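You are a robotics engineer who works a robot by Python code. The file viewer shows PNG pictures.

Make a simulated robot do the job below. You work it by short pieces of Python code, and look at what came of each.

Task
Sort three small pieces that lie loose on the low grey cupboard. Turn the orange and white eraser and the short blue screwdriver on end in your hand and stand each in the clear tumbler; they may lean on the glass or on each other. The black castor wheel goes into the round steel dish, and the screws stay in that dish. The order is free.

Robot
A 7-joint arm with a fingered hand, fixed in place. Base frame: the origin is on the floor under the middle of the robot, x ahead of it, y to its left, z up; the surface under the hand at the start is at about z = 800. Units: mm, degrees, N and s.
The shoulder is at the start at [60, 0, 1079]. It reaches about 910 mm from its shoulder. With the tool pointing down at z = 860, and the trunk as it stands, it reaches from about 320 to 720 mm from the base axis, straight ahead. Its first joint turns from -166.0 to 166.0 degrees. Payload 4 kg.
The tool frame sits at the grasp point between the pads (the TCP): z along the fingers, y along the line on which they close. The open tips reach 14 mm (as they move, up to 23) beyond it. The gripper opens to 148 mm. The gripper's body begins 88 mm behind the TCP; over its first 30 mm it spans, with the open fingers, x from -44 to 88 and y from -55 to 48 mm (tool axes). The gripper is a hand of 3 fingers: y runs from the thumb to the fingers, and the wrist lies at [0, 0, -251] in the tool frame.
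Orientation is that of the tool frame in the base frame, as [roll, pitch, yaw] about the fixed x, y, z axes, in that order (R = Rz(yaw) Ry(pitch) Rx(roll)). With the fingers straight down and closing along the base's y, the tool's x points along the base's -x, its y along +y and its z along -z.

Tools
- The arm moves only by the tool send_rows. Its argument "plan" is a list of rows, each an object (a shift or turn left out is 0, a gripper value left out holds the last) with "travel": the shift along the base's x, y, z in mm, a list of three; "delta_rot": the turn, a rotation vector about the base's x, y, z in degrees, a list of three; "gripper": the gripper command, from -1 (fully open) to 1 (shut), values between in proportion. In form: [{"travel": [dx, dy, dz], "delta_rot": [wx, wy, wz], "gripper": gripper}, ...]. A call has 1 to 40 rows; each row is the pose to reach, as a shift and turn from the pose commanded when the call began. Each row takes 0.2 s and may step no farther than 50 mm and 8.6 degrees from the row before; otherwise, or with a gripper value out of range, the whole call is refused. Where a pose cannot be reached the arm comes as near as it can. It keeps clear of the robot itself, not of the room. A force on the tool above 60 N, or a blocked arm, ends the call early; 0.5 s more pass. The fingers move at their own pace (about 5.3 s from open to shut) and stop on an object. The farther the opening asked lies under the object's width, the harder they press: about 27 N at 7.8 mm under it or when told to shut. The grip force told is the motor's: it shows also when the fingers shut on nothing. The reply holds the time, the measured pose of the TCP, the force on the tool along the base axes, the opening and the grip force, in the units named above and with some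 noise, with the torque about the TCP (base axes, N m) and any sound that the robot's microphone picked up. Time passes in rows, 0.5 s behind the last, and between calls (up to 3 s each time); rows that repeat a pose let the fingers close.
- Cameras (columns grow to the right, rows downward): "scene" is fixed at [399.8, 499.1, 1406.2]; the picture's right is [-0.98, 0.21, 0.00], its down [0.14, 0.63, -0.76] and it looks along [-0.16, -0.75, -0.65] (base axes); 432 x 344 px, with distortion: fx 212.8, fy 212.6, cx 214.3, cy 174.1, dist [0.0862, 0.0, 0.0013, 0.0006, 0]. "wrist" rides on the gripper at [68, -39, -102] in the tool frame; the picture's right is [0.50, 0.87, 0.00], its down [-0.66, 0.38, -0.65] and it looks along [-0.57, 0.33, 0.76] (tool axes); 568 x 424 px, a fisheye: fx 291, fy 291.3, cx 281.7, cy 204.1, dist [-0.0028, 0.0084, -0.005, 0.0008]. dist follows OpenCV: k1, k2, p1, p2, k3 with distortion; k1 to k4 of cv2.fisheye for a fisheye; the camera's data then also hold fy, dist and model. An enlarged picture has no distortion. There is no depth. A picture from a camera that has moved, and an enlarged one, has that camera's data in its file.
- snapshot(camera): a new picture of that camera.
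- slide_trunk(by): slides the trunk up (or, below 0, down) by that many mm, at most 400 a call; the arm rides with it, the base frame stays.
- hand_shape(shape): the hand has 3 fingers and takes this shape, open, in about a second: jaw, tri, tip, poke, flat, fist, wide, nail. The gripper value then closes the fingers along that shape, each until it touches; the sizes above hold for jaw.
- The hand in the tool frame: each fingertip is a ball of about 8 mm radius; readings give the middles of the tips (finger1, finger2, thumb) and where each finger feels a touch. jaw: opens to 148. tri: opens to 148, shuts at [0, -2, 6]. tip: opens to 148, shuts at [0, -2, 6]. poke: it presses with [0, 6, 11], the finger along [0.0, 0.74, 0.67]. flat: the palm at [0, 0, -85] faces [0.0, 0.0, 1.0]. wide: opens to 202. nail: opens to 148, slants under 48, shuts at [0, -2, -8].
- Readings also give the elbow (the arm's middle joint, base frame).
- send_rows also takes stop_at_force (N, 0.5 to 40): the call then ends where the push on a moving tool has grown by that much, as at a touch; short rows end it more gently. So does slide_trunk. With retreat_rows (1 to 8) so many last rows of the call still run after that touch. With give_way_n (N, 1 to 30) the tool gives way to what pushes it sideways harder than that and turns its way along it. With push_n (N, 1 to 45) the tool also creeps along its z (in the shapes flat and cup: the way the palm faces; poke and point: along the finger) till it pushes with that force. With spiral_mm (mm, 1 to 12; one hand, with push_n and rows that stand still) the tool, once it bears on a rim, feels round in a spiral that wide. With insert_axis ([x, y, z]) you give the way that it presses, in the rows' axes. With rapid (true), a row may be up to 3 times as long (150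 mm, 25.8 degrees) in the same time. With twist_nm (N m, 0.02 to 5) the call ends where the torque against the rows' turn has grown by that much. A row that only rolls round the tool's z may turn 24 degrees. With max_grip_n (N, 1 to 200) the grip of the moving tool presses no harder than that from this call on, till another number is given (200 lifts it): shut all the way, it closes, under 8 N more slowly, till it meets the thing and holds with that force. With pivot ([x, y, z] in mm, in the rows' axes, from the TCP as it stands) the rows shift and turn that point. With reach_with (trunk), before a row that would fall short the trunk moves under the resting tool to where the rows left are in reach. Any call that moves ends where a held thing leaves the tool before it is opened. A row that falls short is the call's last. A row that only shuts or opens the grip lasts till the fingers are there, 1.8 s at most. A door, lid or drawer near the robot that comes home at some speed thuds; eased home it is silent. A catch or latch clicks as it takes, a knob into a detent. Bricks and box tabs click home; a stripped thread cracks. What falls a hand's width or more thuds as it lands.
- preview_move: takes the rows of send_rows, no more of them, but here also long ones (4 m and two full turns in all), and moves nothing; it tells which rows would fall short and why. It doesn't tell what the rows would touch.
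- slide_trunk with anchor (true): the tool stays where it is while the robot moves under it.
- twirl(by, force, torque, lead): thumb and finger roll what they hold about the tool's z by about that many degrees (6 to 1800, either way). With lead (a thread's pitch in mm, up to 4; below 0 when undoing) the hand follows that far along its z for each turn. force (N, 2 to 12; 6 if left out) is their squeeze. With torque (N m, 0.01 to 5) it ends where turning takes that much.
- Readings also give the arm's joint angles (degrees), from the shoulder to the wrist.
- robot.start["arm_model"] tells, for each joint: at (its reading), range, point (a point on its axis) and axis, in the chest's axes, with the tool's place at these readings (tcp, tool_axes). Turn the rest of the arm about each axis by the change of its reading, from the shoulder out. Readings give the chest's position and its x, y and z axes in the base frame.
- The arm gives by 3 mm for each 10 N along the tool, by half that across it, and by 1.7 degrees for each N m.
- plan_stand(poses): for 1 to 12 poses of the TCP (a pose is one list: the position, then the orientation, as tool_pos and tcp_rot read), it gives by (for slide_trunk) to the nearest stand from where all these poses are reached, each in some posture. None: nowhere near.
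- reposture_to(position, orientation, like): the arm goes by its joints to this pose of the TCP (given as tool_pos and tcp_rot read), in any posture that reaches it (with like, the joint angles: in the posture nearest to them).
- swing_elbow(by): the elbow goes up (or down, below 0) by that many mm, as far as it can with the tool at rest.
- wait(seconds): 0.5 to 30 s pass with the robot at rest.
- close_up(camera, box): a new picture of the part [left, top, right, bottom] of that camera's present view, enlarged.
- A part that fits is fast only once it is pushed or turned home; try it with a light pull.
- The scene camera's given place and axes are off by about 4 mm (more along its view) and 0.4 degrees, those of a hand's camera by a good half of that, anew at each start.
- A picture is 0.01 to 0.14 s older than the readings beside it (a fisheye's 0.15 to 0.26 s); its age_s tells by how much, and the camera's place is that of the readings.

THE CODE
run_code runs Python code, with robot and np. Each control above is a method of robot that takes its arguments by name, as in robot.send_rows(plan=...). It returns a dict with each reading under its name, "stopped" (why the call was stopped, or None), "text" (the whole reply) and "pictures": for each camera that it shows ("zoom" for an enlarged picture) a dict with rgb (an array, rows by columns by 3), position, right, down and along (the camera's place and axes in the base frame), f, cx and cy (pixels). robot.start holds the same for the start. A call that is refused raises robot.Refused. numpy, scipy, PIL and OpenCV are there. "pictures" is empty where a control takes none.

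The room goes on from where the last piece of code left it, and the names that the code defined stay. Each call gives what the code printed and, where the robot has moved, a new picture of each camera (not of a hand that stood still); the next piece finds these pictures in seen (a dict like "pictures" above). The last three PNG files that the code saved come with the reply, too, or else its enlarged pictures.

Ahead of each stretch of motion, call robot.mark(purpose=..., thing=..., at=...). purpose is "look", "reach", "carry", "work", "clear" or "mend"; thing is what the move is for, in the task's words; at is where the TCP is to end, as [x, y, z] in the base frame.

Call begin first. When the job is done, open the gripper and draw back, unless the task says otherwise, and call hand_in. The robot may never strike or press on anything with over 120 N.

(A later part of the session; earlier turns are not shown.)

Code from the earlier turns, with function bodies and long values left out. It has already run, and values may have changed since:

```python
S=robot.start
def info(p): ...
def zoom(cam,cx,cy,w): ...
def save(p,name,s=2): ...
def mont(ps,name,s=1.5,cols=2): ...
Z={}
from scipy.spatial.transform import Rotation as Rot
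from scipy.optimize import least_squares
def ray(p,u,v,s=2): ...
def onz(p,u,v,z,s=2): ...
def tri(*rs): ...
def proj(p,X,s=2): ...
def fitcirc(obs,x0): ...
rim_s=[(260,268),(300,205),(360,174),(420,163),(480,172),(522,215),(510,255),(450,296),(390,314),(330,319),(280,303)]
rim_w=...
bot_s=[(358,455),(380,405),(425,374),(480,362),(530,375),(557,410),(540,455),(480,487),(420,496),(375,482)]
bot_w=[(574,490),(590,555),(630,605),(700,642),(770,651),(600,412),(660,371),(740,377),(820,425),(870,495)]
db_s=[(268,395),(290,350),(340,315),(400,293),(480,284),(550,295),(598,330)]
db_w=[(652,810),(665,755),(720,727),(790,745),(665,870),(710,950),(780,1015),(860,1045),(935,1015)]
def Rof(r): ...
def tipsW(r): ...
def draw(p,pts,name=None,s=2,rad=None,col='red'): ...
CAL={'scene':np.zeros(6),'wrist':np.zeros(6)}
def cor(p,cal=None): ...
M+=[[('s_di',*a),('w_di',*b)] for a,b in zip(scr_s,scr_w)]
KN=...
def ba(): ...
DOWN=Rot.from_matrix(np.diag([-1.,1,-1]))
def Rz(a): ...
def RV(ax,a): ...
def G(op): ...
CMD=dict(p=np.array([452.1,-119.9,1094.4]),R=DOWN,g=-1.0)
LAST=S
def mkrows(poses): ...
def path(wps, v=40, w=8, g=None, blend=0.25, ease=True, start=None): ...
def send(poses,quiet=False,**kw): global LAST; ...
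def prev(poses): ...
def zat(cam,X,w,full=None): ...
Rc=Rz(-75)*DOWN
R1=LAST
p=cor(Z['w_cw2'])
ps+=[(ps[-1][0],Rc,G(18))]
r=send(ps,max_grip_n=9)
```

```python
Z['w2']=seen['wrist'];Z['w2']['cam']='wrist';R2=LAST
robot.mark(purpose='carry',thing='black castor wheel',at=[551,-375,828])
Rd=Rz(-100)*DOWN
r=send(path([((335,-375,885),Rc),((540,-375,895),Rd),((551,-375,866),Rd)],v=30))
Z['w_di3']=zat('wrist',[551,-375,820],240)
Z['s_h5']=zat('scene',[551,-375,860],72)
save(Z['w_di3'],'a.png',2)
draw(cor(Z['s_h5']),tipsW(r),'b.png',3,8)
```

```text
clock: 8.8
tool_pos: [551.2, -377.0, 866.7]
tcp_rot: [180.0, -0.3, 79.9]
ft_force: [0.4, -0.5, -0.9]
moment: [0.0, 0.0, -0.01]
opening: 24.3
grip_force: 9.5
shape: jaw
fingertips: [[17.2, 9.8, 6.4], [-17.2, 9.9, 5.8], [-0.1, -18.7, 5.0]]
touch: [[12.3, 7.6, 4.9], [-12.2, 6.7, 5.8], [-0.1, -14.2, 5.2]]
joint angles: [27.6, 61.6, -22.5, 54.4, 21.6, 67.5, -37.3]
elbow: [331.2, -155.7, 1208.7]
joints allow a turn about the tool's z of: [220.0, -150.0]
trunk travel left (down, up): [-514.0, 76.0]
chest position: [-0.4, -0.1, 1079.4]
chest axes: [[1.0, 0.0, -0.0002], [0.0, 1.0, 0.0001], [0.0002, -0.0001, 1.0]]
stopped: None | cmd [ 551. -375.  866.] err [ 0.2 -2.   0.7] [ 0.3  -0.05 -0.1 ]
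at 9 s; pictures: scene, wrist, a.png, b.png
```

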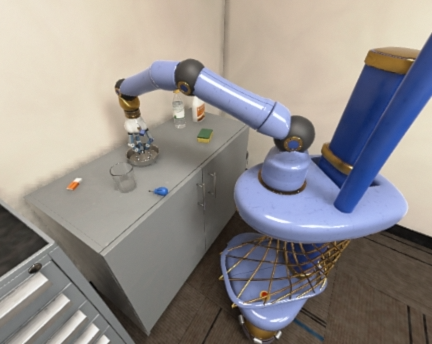

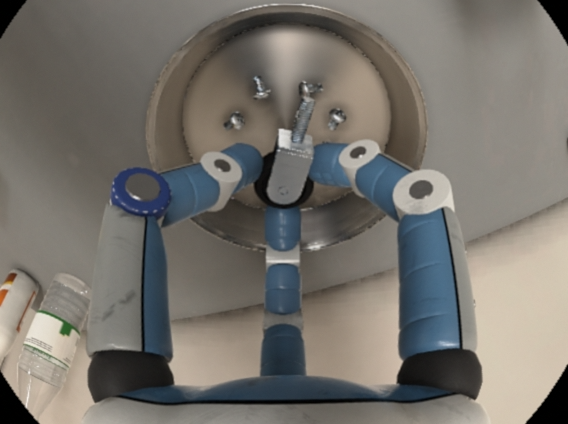

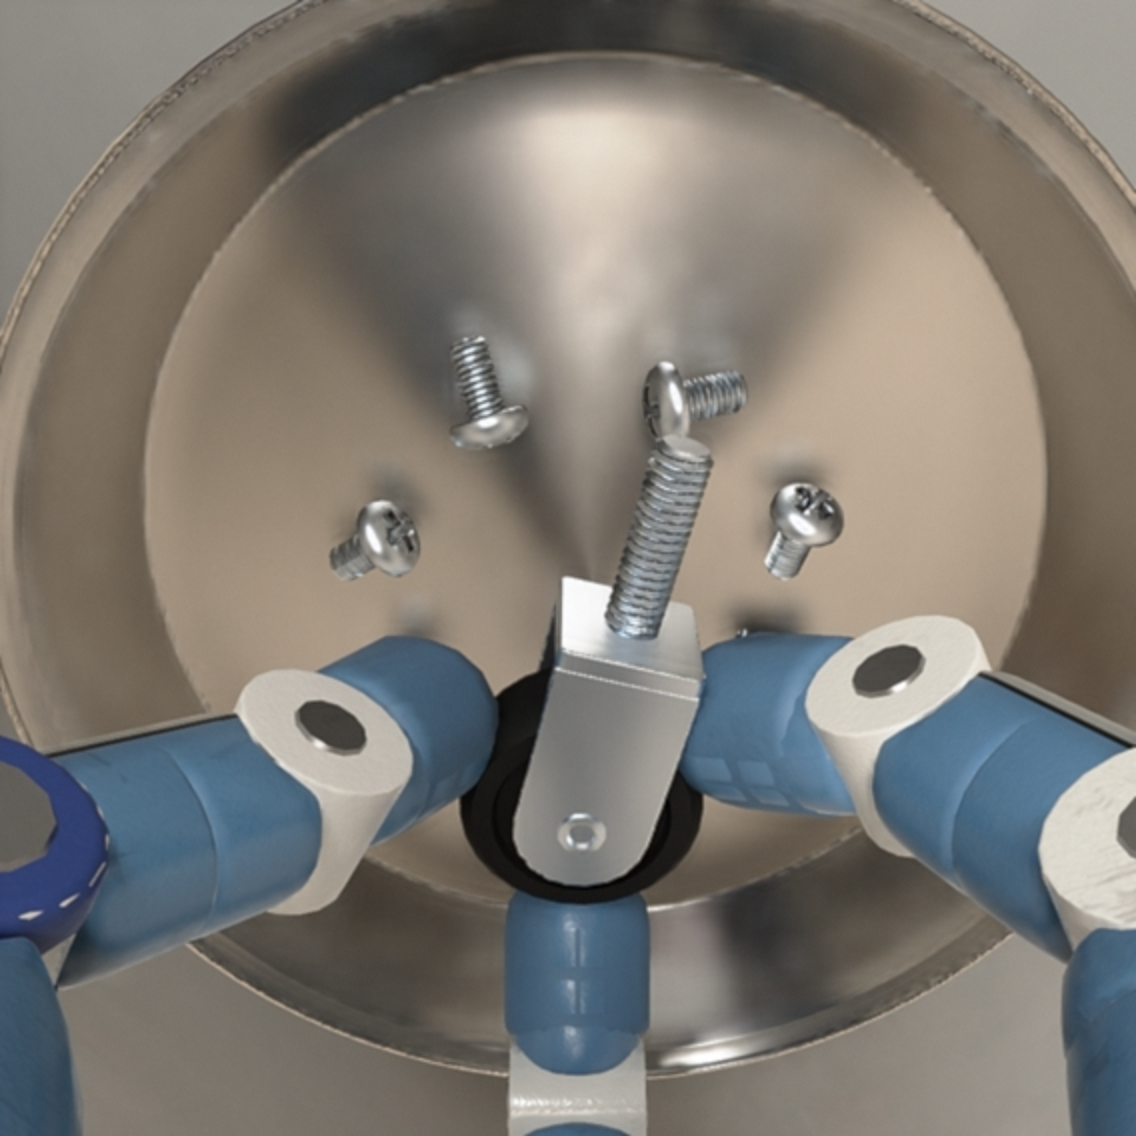

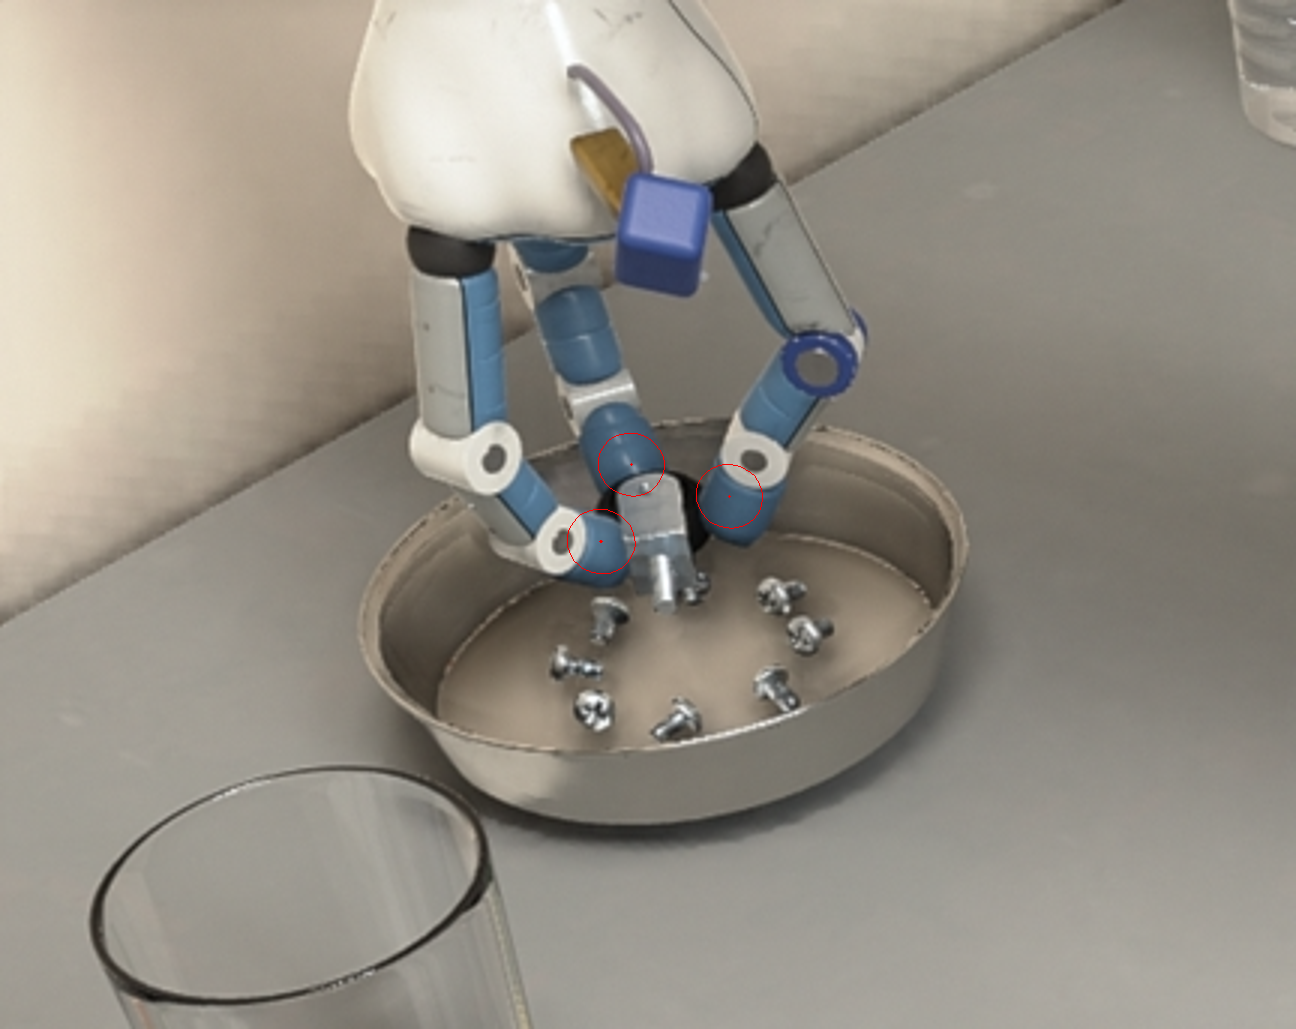

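```python
M[16].append(('w_di3',800,530));M[17].append(('w_di3',690,398));M[18].append(('w_di3',483,403));M[19].append(('w_di3',377,543))
KN=[k for k in KN if k[0]=='w0']
ba()
db3=[(145,470),(175,320),(280,165),(420,85),(600,55),(760,80),(900,165),(1010,310),(1047,470),(1025,610),(165,610),(700,905)]
print('dish bottom',fitcirc([(cor(Z['s_di']),db_s),(cor(Z['w_di']),db_w),(cor(Z['w_di3']),db3)],[550,-350,805,50]))
print('rim',fitcirc([(cor(Z['s_gl']),rim_s),(cor(Z['w_gl']),rim_w)],[600,-200,890,40]))
print('inner bottom',fitcirc([(cor(Z['s_gl']),bot_s),(cor(Z['w_gl']),bot_w)],[600,-200,815,35]))
p=cor(Z['w_di3']);a=onz(p,686,448,859);b=onz(p,632,625,859);print(a,b,np.degrees(np.arctan2(*(a-b)[1::-1])))
```

```text
{'scene': array([-1.89, -0.07,  0.88, -0.22, -0.21, -0.24]), 'wrist': array([ 0.13,  0.27,  0.12, -0.1 , -0.06, -0.31])} 23.55587002894938
('s_sd', 277, 352) (array([ 531.81, -147.78,  801.59]), [0.2, 0.2])
('s_sd', 561, 358) (array([ 460.78, -113.91,  817.93]), [0.2, 0.2])
('s_sd', 304, 352) (array([ 524.43, -144.22,  803.44]), [0.2, 0.2])
('s_er', 474, 317) (array([ 799.98, -252.27,  809.64]), [0.2, 0.4, 0.4])
('s_er', 391, 309) (array([ 820.79, -259.02,  809.93]), [0.2, 0.5, 0.3])
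('s_er', 385, 420) (array([ 811.99, -216.51,  809.66]), [0.3, 0.5, 0.4])
('s_er', 299, 411) (array([ 832.71, -223.24,  809.96]), [0.3, 0.7, 0.5])
('s_er', 490, 348) (array([ 800.29, -252.56,  798.64]), [0.2, 0.3, 0.3])
('s_er', 401, 454) (array([ 812.59, -216.47,  798.14]), [0.2, 0.4, 0.5])
('s_cw', 394, 329) (array([ 334.05, -375.25,  816.74]), [0.3, 0.4, 0.2])
('s_cw', 463, 340) (array([ 314.05, -365.74,  816.15]), [0.2, 0.4, 0.3])
('s_cw', 435, 364) (array([ 324.49, -355.53,  815.88]), [0.7, 0.9, 0.5])
('s_cw', 499, 393) (array([ 306.04, -347.02,  808.23]), [0.1, 0.7, 0.6])
('s_di', 435, 318) (array([ 555.08, -405.75,  816.52]), [0.1, 0.1])
('s_di', 382, 340) (array([ 575.34, -393.93,  817.14]), [0.4, 0.4])
('s_di', 360, 370) (array([ 582.11, -374.09,  817.27]), [0.2, 0.2])
('s_di', 373, 400) (array([ 576.41, -354.41,  816.28]), [0.1, 0.2, 0.3])
('s_di', 428, 407) (array([ 555.11, -343.44,  817.76]), [0.2, 0.5, 0.4])
('s_di', 492, 386) (array([ 531.07, -352.65,  817.06]), [0.7, 0.6, 0.2])
('s_di', 515, 349) (array([ 522.85, -375.69,  817.38]), [0.5, 0.6, 0.4])
('s_di', 495, 324) (array([ 531.11, -397.11,  815.81]), [0.7, 0.7])
dish bottom (array([ 554.63, -375.11,  810.49,   64.16]), np.float64(0.6503642758353887))
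rim (array([ 612.59, -194.9 ,  892.04,   39.12]), np.float64(0.5308856364820627))
inner bottom (array([ 613.53, -195.08,  809.97,   32.94]), np.float64(0.7398918556514644))
[ 548.   -335.99  859.  ] [ 550.11 -354.52  859.  ] 96.49464581313153
at 9 s; pictures: none, as the robot has not moved
```

```python
Rd=Rz(-87)*DOWN
robot.mark(purpose='carry',thing='black castor wheel',at=[553,-373,826])
r=send(path([((553,-373,840),Rd),((553,-373,825.5),Rd)],v=6),stop_at_force=3)
Z['t']=zat('wrist',[551,-370,820],240);save(Z['t'],'a.png',1.5)
```

```text
clock: 11.3
tool_pos: [552.8, -373.9, 829.2]
tcp_rot: [-179.9, 0.1, 92.7]
ft_force: [0.6, 0.6, -0.2]
moment: [0.02, 0.03, -0.01]
opening: 24.6
grip_force: 8.6
shape: jaw
fingertips: [[16.1, 10.8, 5.4], [-15.8, 10.2, 6.2], [-0.1, -18.7, 5.0]]
touch: [[12.2, 7.4, 5.7], [-11.0, 8.1, 5.1], [-0.4, -13.3, 5.6]]
joint angles: [28.4, 64.1, -19.4, 55.2, 19.4, 63.5, -48.8]
elbow: [332.9, -161.7, 1195.5]
joints allow a turn about the tool's z of: [240.0, -140.0]
trunk travel left (down, up): [-514.0, 76.0]
chest position: [-0.5, -0.1, 1079.3]
chest axes: [[1.0, 0.0, -0.0001], [0.0, 1.0, 0.0001], [0.0001, -0.0001, 1.0]]
stopped in row 8: the force on the tool changed by as much as was asked; the commanded pose now lies on the row's line, as far along as the tool got
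stopped: stopped in row 8: the force on the tool changed by as much as was asked; the commanded pose now lies on the row's line, as far along as the tool got | cmd [ 552.8 -373.9  829.2] err [0. 0. 0.] [-0.1   0.09 -0.3 ]
at 11 s; pictures: scene, wrist, a.png
```

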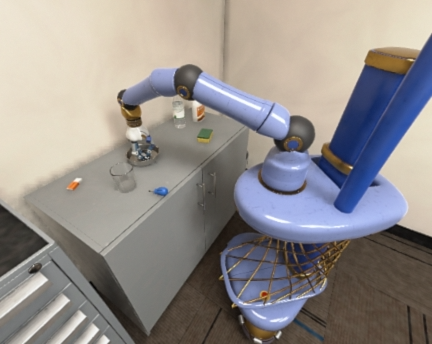

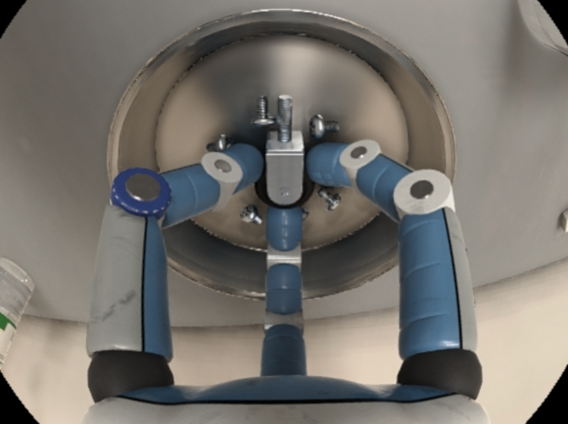

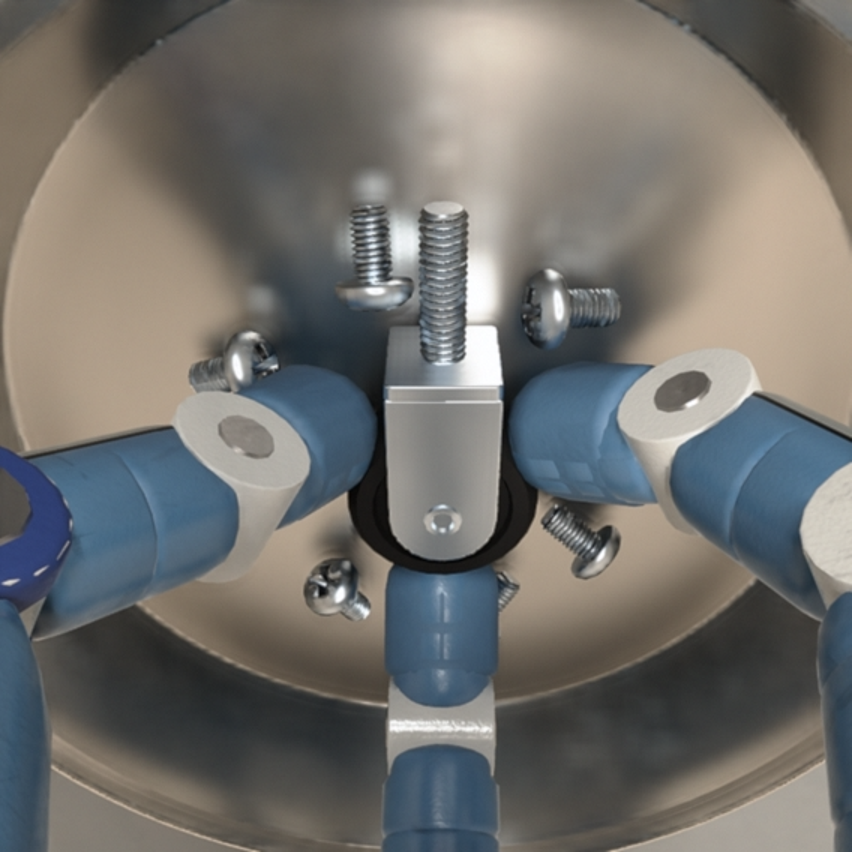

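```python
def intool(p,r):
    p=cor(p);R=Rof(r).inv();q=dict(p)
    q['position']=R.apply(p['position']-np.array(r['tool_pos']))
    for k in('right','down','along'): q[k]=R.apply(p[k])
    return q
FA={'f1':30,'f2':150,'th':-90}
def hub(q,u,v,s,f,off):
    a=np.radians(FA[f]);e=np.array([np.cos(a),np.sin(a),0]);n=np.array([-e[1],e[0],0])
    o,d=ray(q,u,v,s)
    if o@n<0:n=-n
    X=o+d*(off-o@n)/(d@n);return np.array([X@e,X[2]])
for nm,p,r,s,pts in [('148',Z['w0'],S,2,[(202,231),(170,362),(928,235),(967,367)]),('49',Z['w1'],R1,1,[(192,152),(114,181),(386,142),(447,184)]),('24',Z['w2'],R2,1,[(221,164),(141,187),(358,152),(422,189)])]:
    q=intool(p,r)
    for f,i,j in(('th',0,2),('f1',2,0)):
        d=hub(q,*pts[i],s,f,10);m=hub(q,*pts[i+1],s,f,11.3);t=r['fingertips'][j];t=np.array([np.hypot(*t[:2]),t[2]])
        print(nm,f,'tip',t,'dist',d,'mid',m,'len',np.linalg.norm(t-d).round(1),np.linalg.norm(d-m).round(1))
# check with the scene view
q=cor(Z['w_di3']);p=cor(Z['s_h5'])
Rr=Rot.from_euler('xyz',[180.0,-0.3,79.9],degrees=True);P0=np.array([551.2,-377.0,866.7])
for nm,a,b in [('th d',(330,727),(753,461)),('f1 d',(889,672),(561,541)),('th m',(-5,800),(819,364))]:
    X,e=tri(ray(q,*a),ray(p,*b,3));print(nm,Rr.inv().apply(X-P0),e)
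```

```text
148 th tip [82.   6.2] dist [ 75.56 -19.1 ] mid [ 63.25 -49.84] len 26.1 33.1
148 f1 tip [82.19  5.7 ] dist [ 76.13 -20.  ] mid [ 64.98 -51.08] len 26.4 33.0
49 th tip [34.6  5.9] dist [ 40.78 -13.85] mid [ 57.63 -43.46] len 20.7 34.1
49 f1 tip [32.16  6.7 ] dist [ 49.79 -13.91] mid [ 58.93 -45.46] len 27.1 32.8
24 th tip [18.7  5. ] dist [ 30.3  -16.46] mid [ 50.56 -44.  ] len 24.4 34.2
24 f1 tip [19.81  5.3 ] dist [ 37.77 -14.02] mid [ 50.77 -44.98] len 26.4 33.6
th d [  8.75 -28.69 -11.96] [0.6, 0.6]
f1 d [36.12 13.55 -6.81] [0.4, 0.4]
th m [ 10.45 -49.48 -39.45] [0.8, 0.8]
at 11 s; pictures: none, as the robot has not moved
```

```python
p=cor(Z['s_er']);w=cor(Z['w_er2'])
print(tri(ray(p,520,260),ray(w,474,567)),tri(ray(p,445,254),ray(w,459,597)),onz(p,520,260,809.6),onz(p,445,254,809.6))
E1=np.array([np.cos(np.radians(30)),np.sin(np.radians(30)),0]);UP=np.array([0,0,1.])
def hv(a): return np.array([np.cos(np.radians(a)),np.sin(np.radians(a)),0])
def Rtilt(az,al): return RV(np.cross(hv(az),UP),al)*Rz(az-150)*DOWN
def pinch_off(op): return -0.5*(op/2+8)*E1+np.array([0,0,6.])
def tcp_for(P,R,op): return np.array(P,float)-R.apply(pinch_off(op))
u=hv(71.5);n=hv(-18.5);W0=np.array([802.3,-276.3,809])
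for az in (28,24,20,16):
  for al in (45,50):
    R=Rtilt(az,al);P=tcp_for(W0+28*u,R,59);wr=P+R.apply([0,0,-251])
    d=wr-np.array([60,0,1079.5])
    print(az,al,P,wr,np.linalg.norm(d).round(1),np.linalg.norm(d[:2]).round(1))
```

```text
(array([ 794.18, -274.17,  809.27]), [0.4, 0.4]) (array([ 813.5 , -280.25,  809.22]), [0.1, 0.1]) [ 793.62 -273.11  809.6 ] [ 813.17 -279.64  809.6 ]
28 45 [ 819.14 -245.51  826.5 ] [ 662.44 -328.84 1003.98] 690.5 686.3
28 50 [ 817.77 -246.25  827.22] [ 648.   -336.52  988.56] 683.6 677.5
24 45 [ 819.42 -246.08  826.5 ] [ 657.28 -318.27 1003.98] 681.0 676.8
24 50 [ 818.   -246.71  827.22] [ 642.34 -324.92  988.56] 673.0 666.9
20 45 [ 819.66 -246.66  826.5 ] [ 652.88 -307.37 1003.98] 672.1 667.8
20 50 [ 818.19 -247.2   827.22] [ 637.51 -312.96  988.56] 663.1 656.9
16 45 [ 819.85 -247.26  826.5 ] [ 649.24 -296.18 1003.98] 663.8 659.5
16 50 [ 818.35 -247.69  827.22] [ 633.52 -300.69  988.56] 653.9 647.6
at 11 s; pictures: none, as the robot has not moved
```

```python
E2=hv(150);E3=hv(-90)
def tcp_f2(F,R,op): return np.array(F,float)-R.apply((op/2+8)*E2+np.array([0,0,6.]))
W0=np.array([803,-277,809.])
Ra=Rtilt(16,50)
Pa=tcp_f2(W0+5*u+24*n,Ra,76)
Rb=Rtilt(27,50)
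Pb=tcp_f2(W0+7*u-12*n,Rb,36)
for P,R in((Pa,Ra),(Pb,Rb)): print(P,np.linalg.norm(P+R.apply([0,0,-251])-np.array([60,0,1079.5])))
CMD['p']=np.array([553,-373,829.]);CMD['R']=Rd
ps=path([((555,-373,900),Rd),(Pa+[-40,-15,75],Ra),(Pa+[0,0,30],Ra)],v=32,g=G(76))
print(len(ps))
r=robot.preview_move(plan=mkrows(ps+[(Pa,Ra,None),(Pb,Rb,None)]));print(r['text'])
```

```text
[ 826.16 -238.77  830.48] 656.3256304362426
[ 786.97 -244.78  822.82] 654.3020640631166
14
every row is in reach
fingertips at the last pose, as now bent (base frame): [[802.0, -237.0, 836.0], [794.0, -260.0, 813.0], [778.0, -231.0, 813.0]]
at 11 s; pictures: scene, wrist
```

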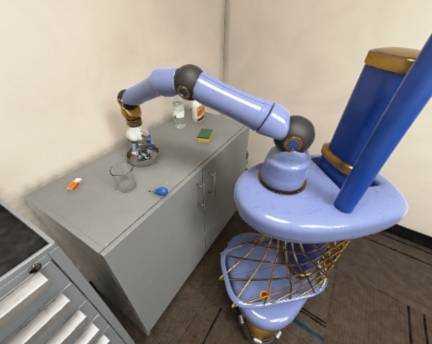

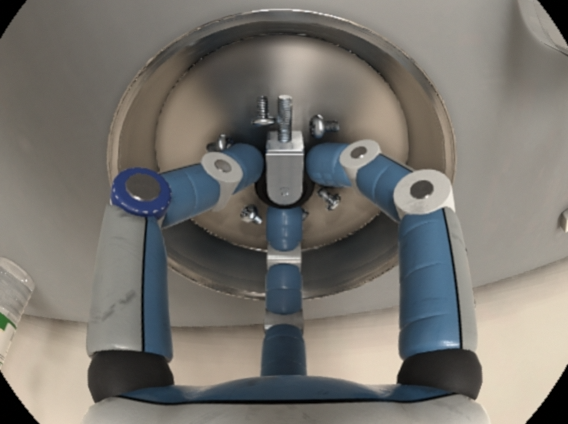

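```python
robot.mark(purpose='clear',thing='black castor wheel',at=[553,-373,872])
ps=[(CMD['p'],Rd,G(33))]+[(CMD['p']+[0,0,dz],Rd,G(o)) for dz,o in((6,33),(22,38),(43,44))]
r=send(ps,quiet=True)
robot.mark(purpose='reach',thing='orange and white eraser',at=[float(v) for v in Pa])
r=send(path([((565,-370,905),Rd),(Pa+[-40,-15,75],Ra),(Pa+[0,0,28],Ra)],v=32,g=G(76)))
R3=r
Z['w_er3']=zat('wrist',[812,-247,810],240)
Z['s_er3']=zat('scene',[800,-250,840],60)
Z['t']=zat('scene',[553,-375,820],54)
draw(cor(Z['w_er3']),tipsW(r),'a.png',2,8)
draw(cor(Z['s_er3']),tipsW(r),'b.png',3,8);save(Z['t'],'c.png')
```

```text
stopped: None | cmd [ 553. -373.  872.] err [1.3 0.6 1.2] [-0.2  -0.01 -0.2 ]
clock: 16.2
tool_pos: [827.5, -239.0, 859.9]
tcp_rot: [149.4, -41.6, 57.8]
ft_force: [-0.2, 0.4, 0.6]
moment: [0.01, 0.02, -0.02]
opening: 75.5
grip_force: 0.1
shape: jaw
fingertips: [[39.9, 22.4, 5.7], [-40.0, 21.5, 5.5], [-0.1, -46.2, 6.7]]
joint angles: [26.7, 78.6, 0.5, 33.5, 52.8, 40.1, -16.2]
elbow: [358.9, -154.7, 1107.7]
joints allow a turn about the tool's z of: [190.0, -160.0]
trunk travel left (down, up): [-514.0, 76.0]
chest position: [-0.3, 0.0, 1079.4]
chest axes: [[1.0, 0.0, -0.0003], [0.0, 1.0, 0.0], [0.0003, 0.0, 1.0]]
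stopped: None | cmd [ 826.16 -238.77  858.48] err [ 1.34 -0.23  1.42] [ 0.11  0.1  -0.  ]
at 16 s; pictures: scene, wrist, a.png, b.png, c.png
```

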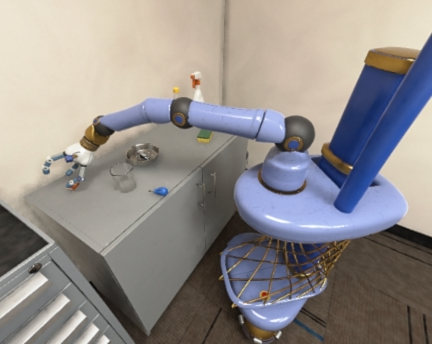

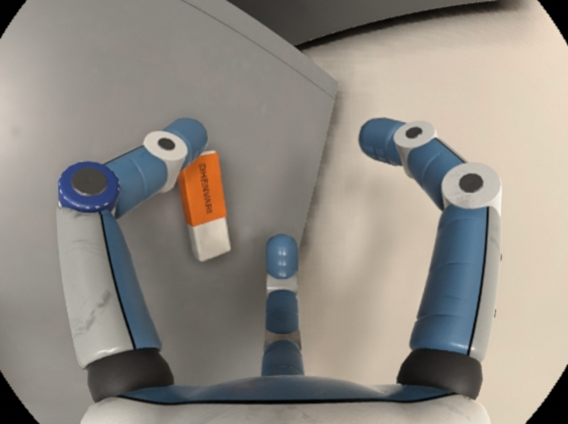

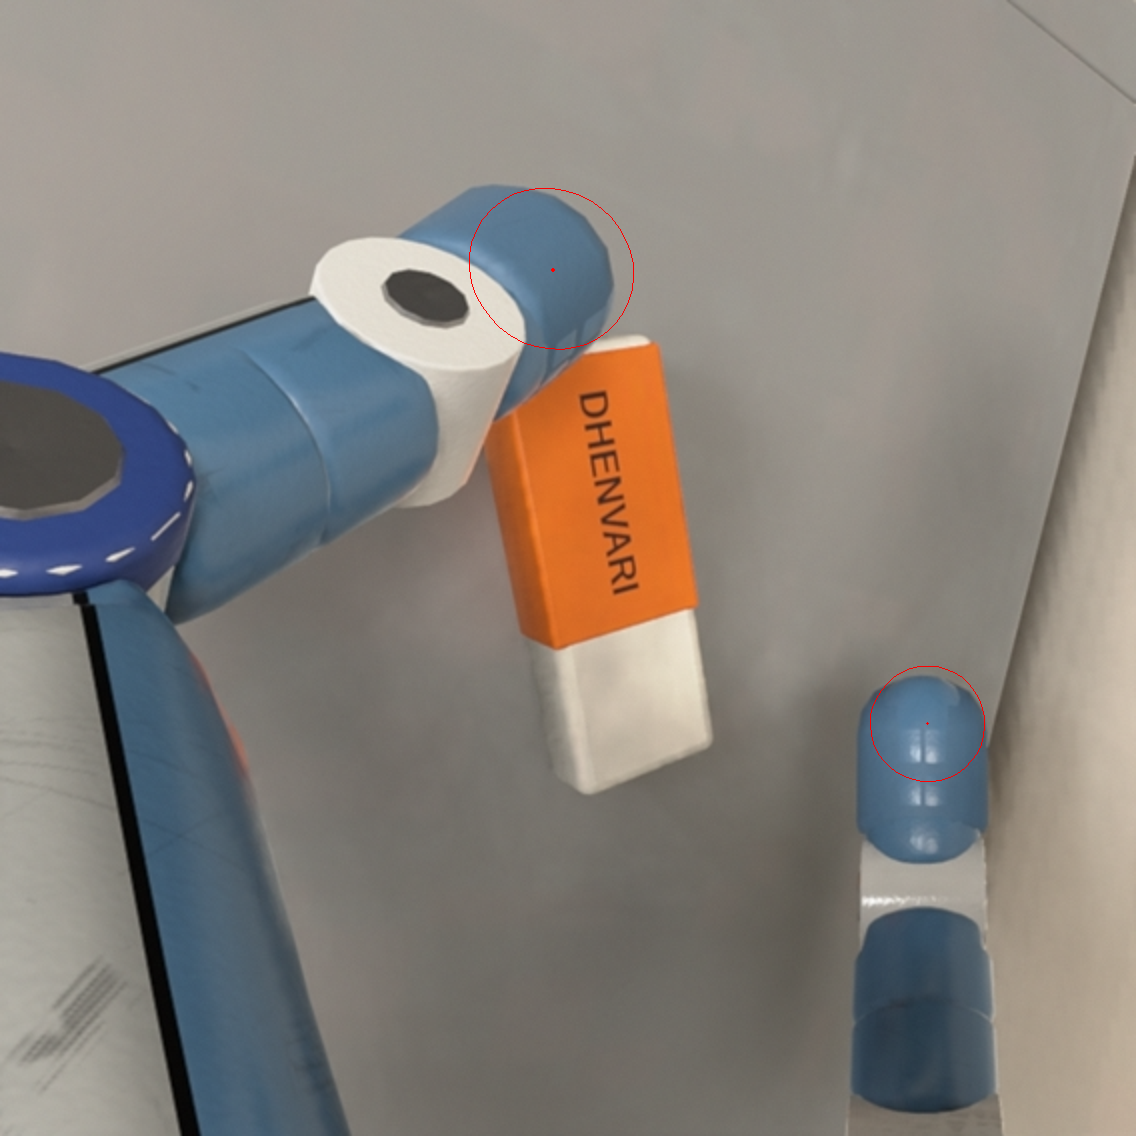

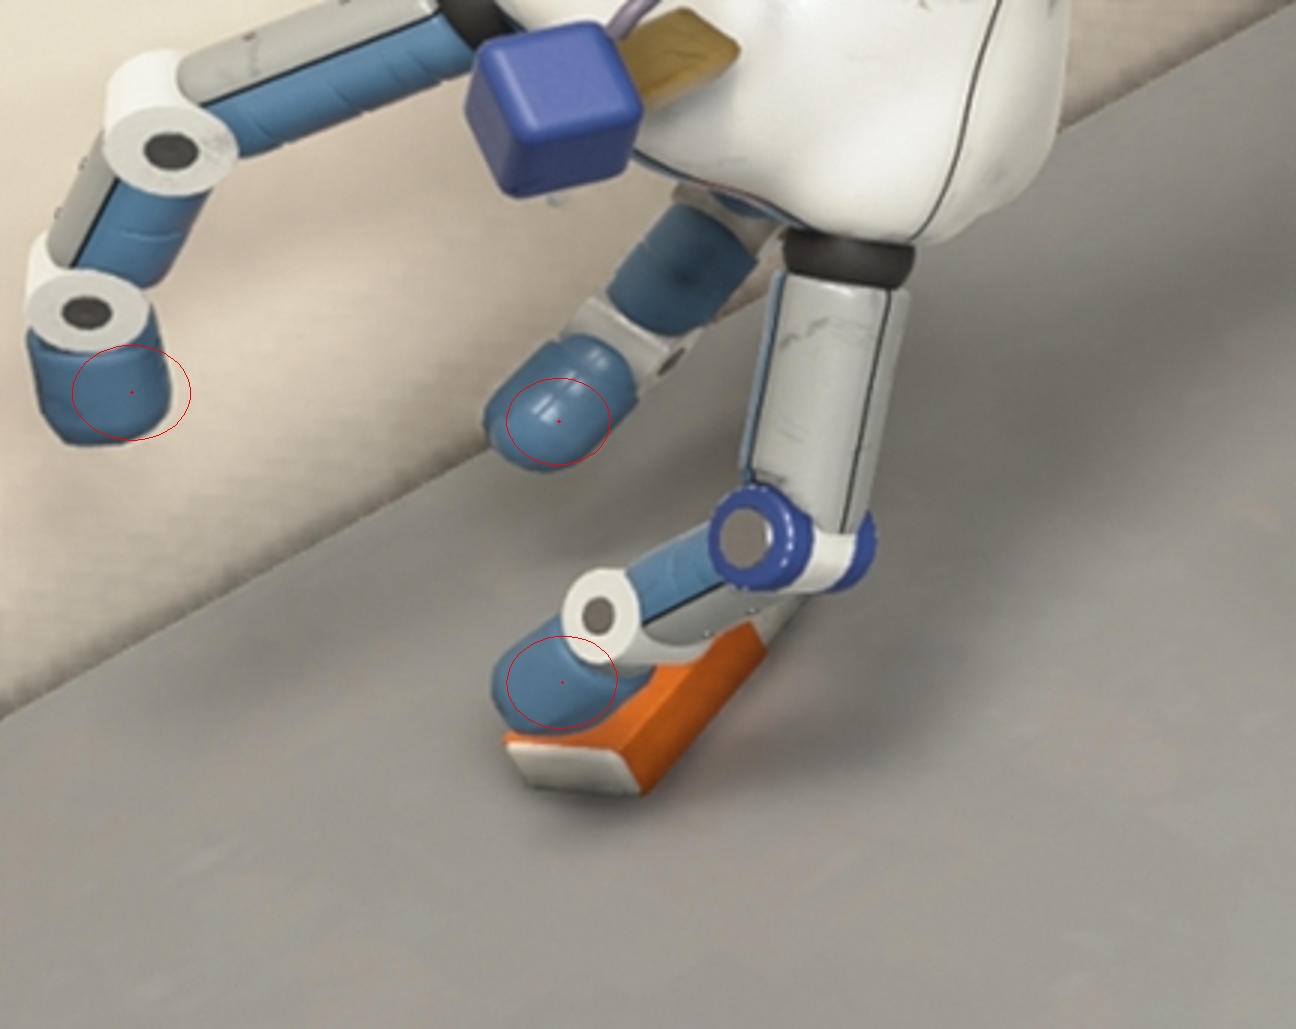

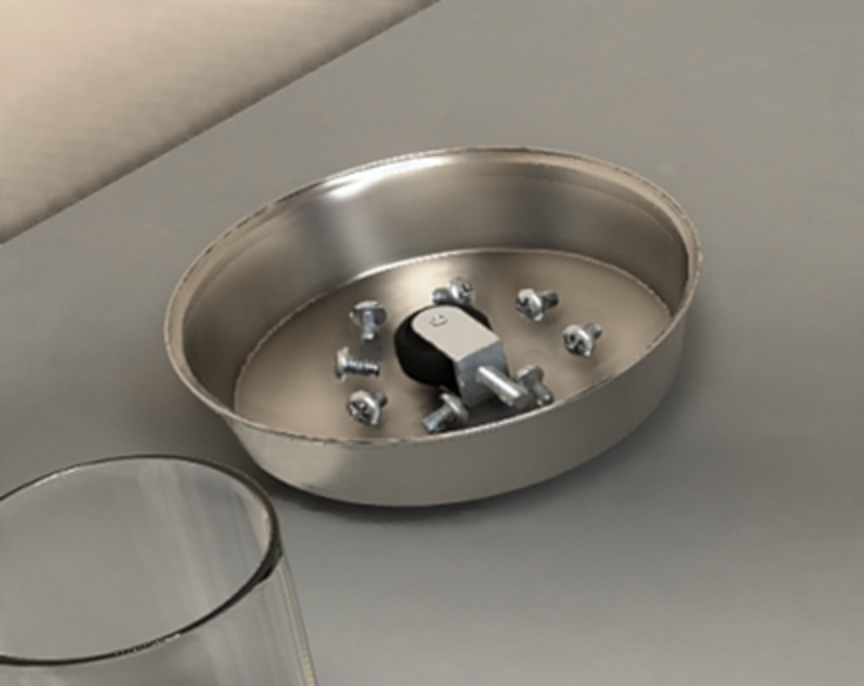

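```python
M[3].append(('w_er3',556,647));M[4].append(('w_er3',697,606));M[6].append(('w_er3',659,343));M[7].append(('w_er3',522,633))
KN=[]
ba()
p=cor(Z['w_er3'])
for z in (810.5,811.5):
    print([onz(p,*a,z) for a in((556,647),(697,606),(659,343),(587,797),(715,744),(650,334))])
print(tipsW(R3))
print('rim',fitcirc([(cor(Z['s_gl']),rim_s),(cor(Z['w_gl']),rim_w)],[600,-200,890,40]))
```

```text
{'scene': array([-0.92,  0.77,  3.17, -0.33, -0.27, -0.4 ]), 'wrist': array([ 0.75, -2.43,  3.04, -0.13,  0.03, -0.42])} 24.050790331873195
('s_sd', 277, 352) (array([ 531.5 , -146.93,  798.05]), [0.1, 0.1])
('s_sd', 561, 358) (array([ 460.41, -113.28,  814.53]), [0.0, 0.0])
('s_sd', 304, 352) (array([ 524.11, -143.39,  799.91]), [0.3, 0.3])
('s_er', 474, 317) (array([ 799.87, -250.53,  805.85]), [0.3, 0.3, 0.4, 0.1])
('s_er', 391, 309) (array([ 820.53, -257.3 ,  806.22]), [0.1, 0.4, 0.2, 0.2])
('s_er', 385, 420) (array([ 811.77, -214.8 ,  805.89]), [0.3, 0.4, 0.3])
('s_er', 299, 411) (array([ 832.55, -221.46,  806.18]), [0.3, 0.6, 0.4, 0.1])
('s_er', 490, 348) (array([ 799.94, -250.74,  794.94]), [0.1, 0.3, 0.4, 0.3])
('s_er', 401, 454) (array([ 812.37, -214.76,  794.37]), [0.2, 0.3, 0.4])
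('s_cw', 394, 329) (array([ 334.45, -374.53,  813.18]), [0.3, 0.4, 0.3])
('s_cw', 463, 340) (array([ 314.45, -365.07,  812.64]), [0.2, 0.5, 0.3])
('s_cw', 435, 364) (array([ 324.85, -354.85,  812.36]), [0.7, 1.0, 0.6])
('s_cw', 499, 393) (array([ 306.4 , -346.4 ,  804.74]), [0.1, 0.7, 0.6])
('s_di', 435, 318) (array([ 555.56, -404.97,  812.33]), [0.1, 0.1])
('s_di', 382, 340) (array([ 575.78, -393.08,  812.99]), [0.4, 0.4])
('s_di', 360, 370) (array([ 582.48, -373.19,  813.17]), [0.1, 0.1])
('s_di', 373, 400) (array([ 576.98, -353.92,  811.92]), [0.0, 0.0, 0.0])
('s_di', 428, 407) (array([ 555.63, -343.01,  813.37]), [0.1, 0.2, 0.2])
('s_di', 492, 386) (array([ 531.6 , -352.35,  812.6 ]), [0.7, 0.8, 0.2])
('s_di', 515, 349) (array([ 523.44, -375.48,  812.85]), [0.5, 0.6, 0.3])
('s_di', 495, 324) (array([ 531.55, -396.37,  811.66]), [0.7, 0.7])
[array([ 798.61, -248.4 ,  810.5 ]), array([ 818.63, -255.41,  810.5 ]), array([ 830.48, -220.4 ,  810.5 ]), array([ 792.18, -269.19,  810.5 ]), array([ 811.56, -275.33,  810.5 ]), array([ 829.83, -218.79,  810.5 ])]
[array([ 798.34, -247.97,  811.5 ]), array([ 818.22, -254.92,  811.5 ]), array([ 829.98, -220.16,  811.5 ]), array([ 791.95, -268.61,  811.5 ]), array([ 811.19, -274.71,  811.5 ]), array([ 829.34, -218.56,  811.5 ])]
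[[ 859.87 -229.22  891.25]
 [ 827.39 -279.15  837.99]
 [ 807.06 -203.24  837.93]]
rim (array([ 612.3 , -193.82,  888.46,   39.06]), np.float64(0.6029150866587573))
at 16 s; pictures: none, as the robot has not moved
```

```python
Pa2=Pa+5*u-1*n
robot.mark(purpose='reach',thing='orange and white eraser',at=[float(v) for v in Pa2+[0,0,-3]])
ps=path([(Pa2+[0,0,3],Ra)],v=5,ease=False)
ps+=[(Pa2+[0,0,dz],Ra,None) for dz in np.arange(1.5,-9.1,-1.5)]
r=send(ps,stop_at_force=2.5);R4=r
print(tipsW(r))
Z['w_er4']=zat('wrist',[812,-247,810],240)
Z['s_er4']=zat('scene',[805,-250,820],54)
draw(cor(Z['w_er4']),tipsW(r),'a.png',2,8)
draw(cor(Z['s_er4']),tipsW(r),'b.png',3,8)
```

```text
clock: 18.8
tool_pos: [825.8, -234.0, 830.8]
tcp_rot: [149.3, -41.6, 57.9]
ft_force: [-0.1, 0.5, 1.9]
moment: [0.11, 0.05, 0.0]
opening: 75.1
grip_force: 0.0
shape: jaw
fingertips: [[39.9, 22.4, 5.7], [-39.9, 22.9, 6.1], [-0.1, -46.2, 6.7]]
touch: [-, -, [-4.9, -49.4, 15.7]]
joint angles: [26.6, 82.1, 1.5, 31.6, 53.2, 38.6, -17.7]
elbow: [362.7, -150.9, 1087.9]
joints allow a turn about the tool's z of: [190.0, -160.0]
trunk travel left (down, up): [-514.0, 76.0]
chest position: [-0.7, 0.0, 1079.4]
chest axes: [[1.0, 0.0, 0.0001], [0.0, 1.0, 0.0], [-0.0001, 0.0, 1.0]]
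stopped in row 10: the force on the tool changed by as much as was asked; the commanded pose now lies on the row's line, as far along as the tool got
stopped: stopped in row 10: the force on the tool changed by as much as was asked; the commanded pose now lies on the row's line, as far along as the tool got | cmd [ 825.8 -234.   830.8] err [0. 0. 0.] [0.07 0.04 0.03]
[[ 858.13 -224.18  862.18]
 [ 826.99 -275.02  809.13]
 [ 805.36 -198.27  808.79]]
at 19 s; pictures: scene, wrist, a.png, b.png
```

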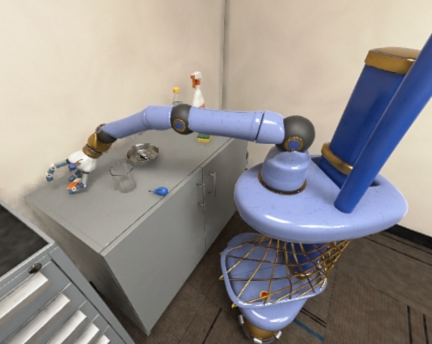

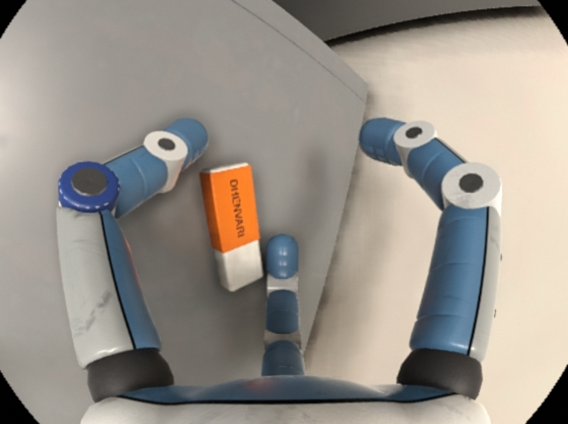

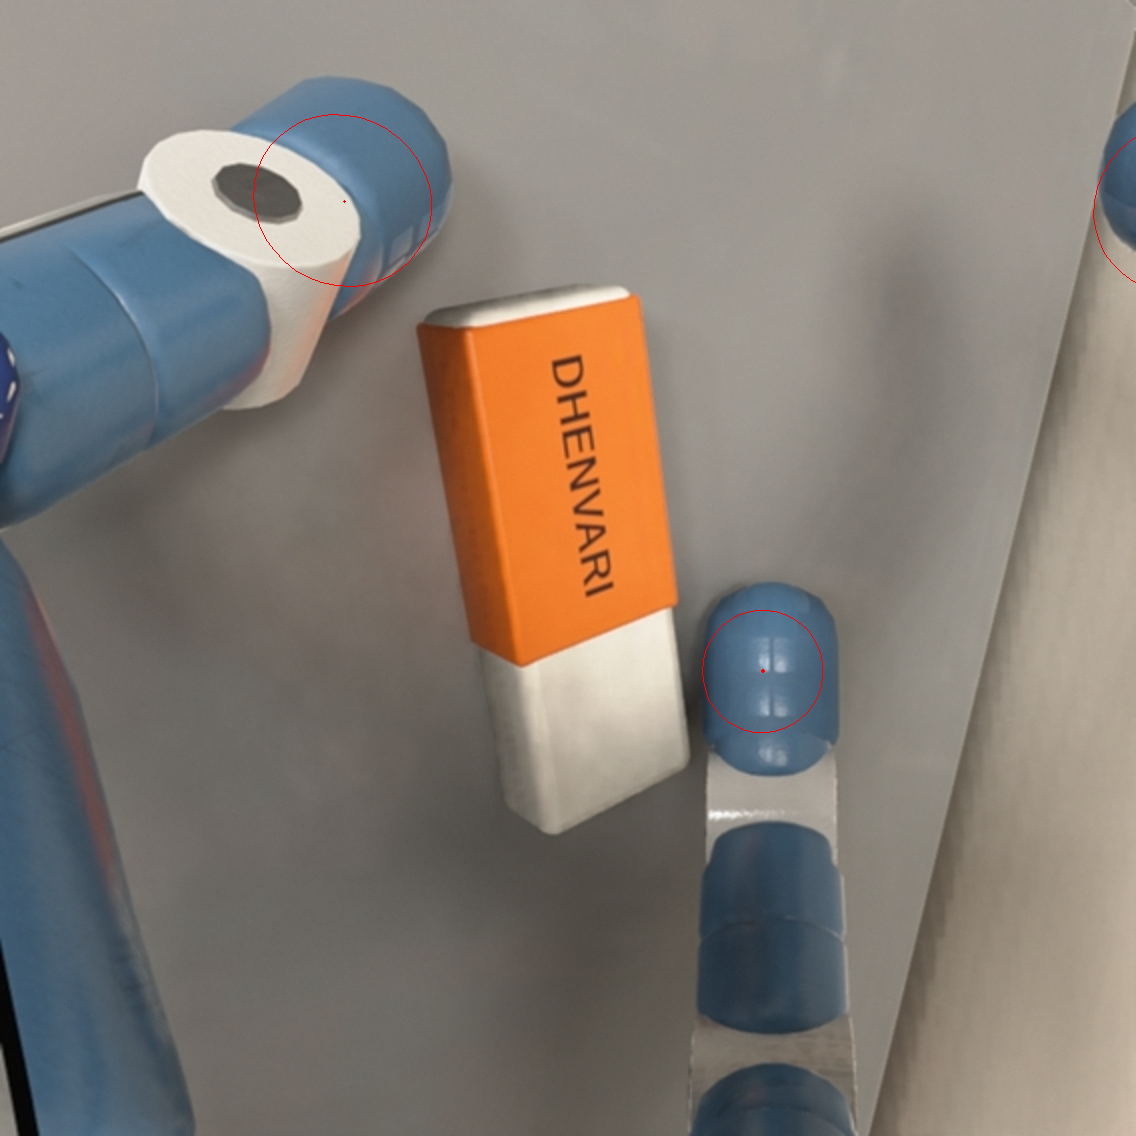

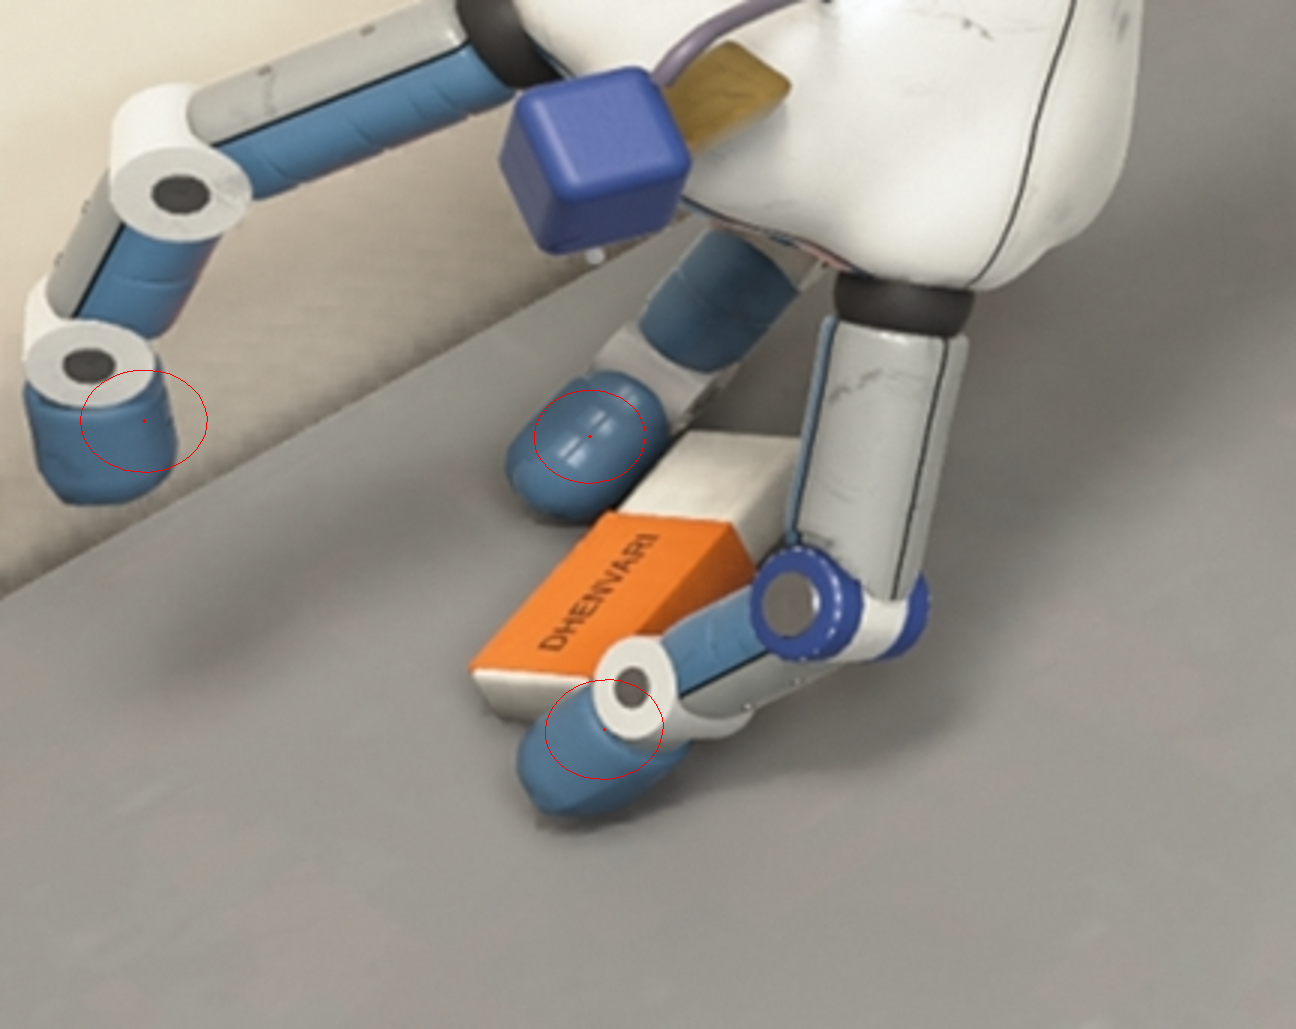

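```python
def ba(show=False):
    def res(x):
        cal={'scene':x[:6],'wrist':x[6:12]}
        r=list(x[:6]/[3,3,5,.3,.3,.3])+list(x[6:12]/[2,2,2.5,.2,.2,.2])
        for i,m in enumerate(M):
            rs=[ray(cor(Z[k],cal),a,b) for k,a,b in m];X,_=tri(*rs)
            for o,d in rs: r+=list(np.cross(X-o,d)/0.9)
            if i in(7,8): r.append((X[2]-799.4)/0.3)
            if i==9: r.append((X[2]-816.7)/0.7)
        return r
    s=least_squares(res,np.zeros(12));CAL['scene']=s.x[:6];CAL['wrist']=s.x[6:];print(CAL,s.cost)
    if show:
        for m in M[:13]: print(m[0],tri(*[ray(cor(Z[k]),a,b) for k,a,b in m]))
M[3].append(('w_er4',523,665));M[4].append(('w_er4',677,605));M[5].append(('w_er4',475,327));M[6].append(('w_er4',638,294));M[7].append(('w_er4',471,641));M[8].append(('w_er4',418,324))
ba(True)
CMD['p']=np.array([826.8,-233.7,830.8]);CMD['R']=Ra
F0=CMD['p']+Ra.apply(46*E2+np.array([0,0,6.]))+[0,0,1.3]
ps=[(tcp_f2(F0,Ra,76),Ra,G(76))]
N=10
for i in range(1,N+1):
    f=i/N;R=Rtilt(16+11*f,50);op=76-40*f
    ps.append((tcp_f2(F0+(2.0*f*f)*u-35*f*n,R,op),R,G(max(36,op-4))))
robot.mark(purpose='work',thing='orange and white eraser',at=[float(v) for v in ps[-1][0]])
r=send(ps,stop_at_force=6);R5=r
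print(tipsW(r))
Z['w_er5']=zat('wrist',[805,-240,810],240)
Z['s_er5']=zat('scene',[795,-245,815],54)
draw(cor(Z['w_er5']),tipsW(r),'a.png',2,8)
draw(cor(Z['s_er5']),tipsW(r),'b.png',3,8)
```

```text
{'scene': array([-1.79,  0.82,  5.28, -0.17, -0.22, -0.28]), 'wrist': array([-0.06, -1.02,  0.38, -0.12,  0.16, -0.36])} 16.3279602887303
('s_sd', 277, 352) (array([ 530.35, -147.14,  801.91]), [0.1, 0.1])
('s_sd', 561, 358) (array([ 459.64, -113.62,  818.03]), [0.0, 0.0])
('s_sd', 304, 352) (array([ 523.  , -143.62,  803.73]), [0.3, 0.3])
('s_er', 474, 317) (array([ 796.68, -250.1 ,  810.48]), [0.2, 0.3, 0.6, 1.0, 0.8])
('s_er', 391, 309) (array([ 817.07, -256.82,  810.93]), [0.3, 0.5, 0.5, 0.8, 0.9])
('s_er', 385, 420) (array([ 808.94, -214.75,  810.41]), [0.5, 0.5, 0.2, 0.5])
('s_er', 299, 411) (array([ 829.06, -221.12,  810.86]), [0.4, 0.7, 0.7, 0.5, 0.3])
('s_er', 490, 348) (array([ 796.62, -250.2 ,  799.63]), [0.1, 0.3, 0.7, 1.0, 0.7])
('s_er', 401, 454) (array([ 808.86, -214.62,  799.16]), [0.3, 0.5, 0.5, 0.5])
('s_cw', 394, 329) (array([ 333.79, -374.36,  816.49]), [0.2, 0.6, 0.5])
('s_cw', 463, 340) (array([ 313.85, -364.93,  815.94]), [0.1, 0.6, 0.6])
('s_cw', 435, 364) (array([ 324.23, -354.73,  815.66]), [0.5, 1.1, 0.8])
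('s_cw', 499, 393) (array([ 305.82, -346.27,  808.11]), [0.1, 0.9, 0.9])
clock: 21.5
tool_pos: [788.9, -241.5, 825.7]
tcp_rot: [148.9, -41.5, 69.0]
ft_force: [-0.2, -0.4, -0.4]
moment: [0.01, 0.02, 0.02]
opening: 36.9
grip_force: 0.1
shape: jaw
fingertips: [[19.4, 11.4, 4.1], [-17.7, 11.0, 3.5], [0.1, -24.2, 5.2]]
joint angles: [31.9, 81.4, 5.3, 34.3, 52.3, 47.9, -30.5]
elbow: [349.5, -176.1, 1093.9]
joints allow a turn about the tool's z of: [200.0, -150.0]
trunk travel left (down, up): [-514.0, 76.0]
chest position: [-0.4, -0.1, 1079.4]
chest axes: [[1.0, 0.0, -0.0002], [0.0, 1.0, 0.0001], [0.0002, -0.0001, 1.0]]
stopped: None | cmd [ 788.56 -240.03  824.44] err [ 0.34 -1.47  1.26] [-0.14 -0.19 -0.14]
[[ 804.63 -233.66  840.34]
 [ 793.99 -259.56  815.98]
 [ 776.11 -224.48  813.07]]
at 22 s; pictures: scene, wrist, a.png, b.png
```

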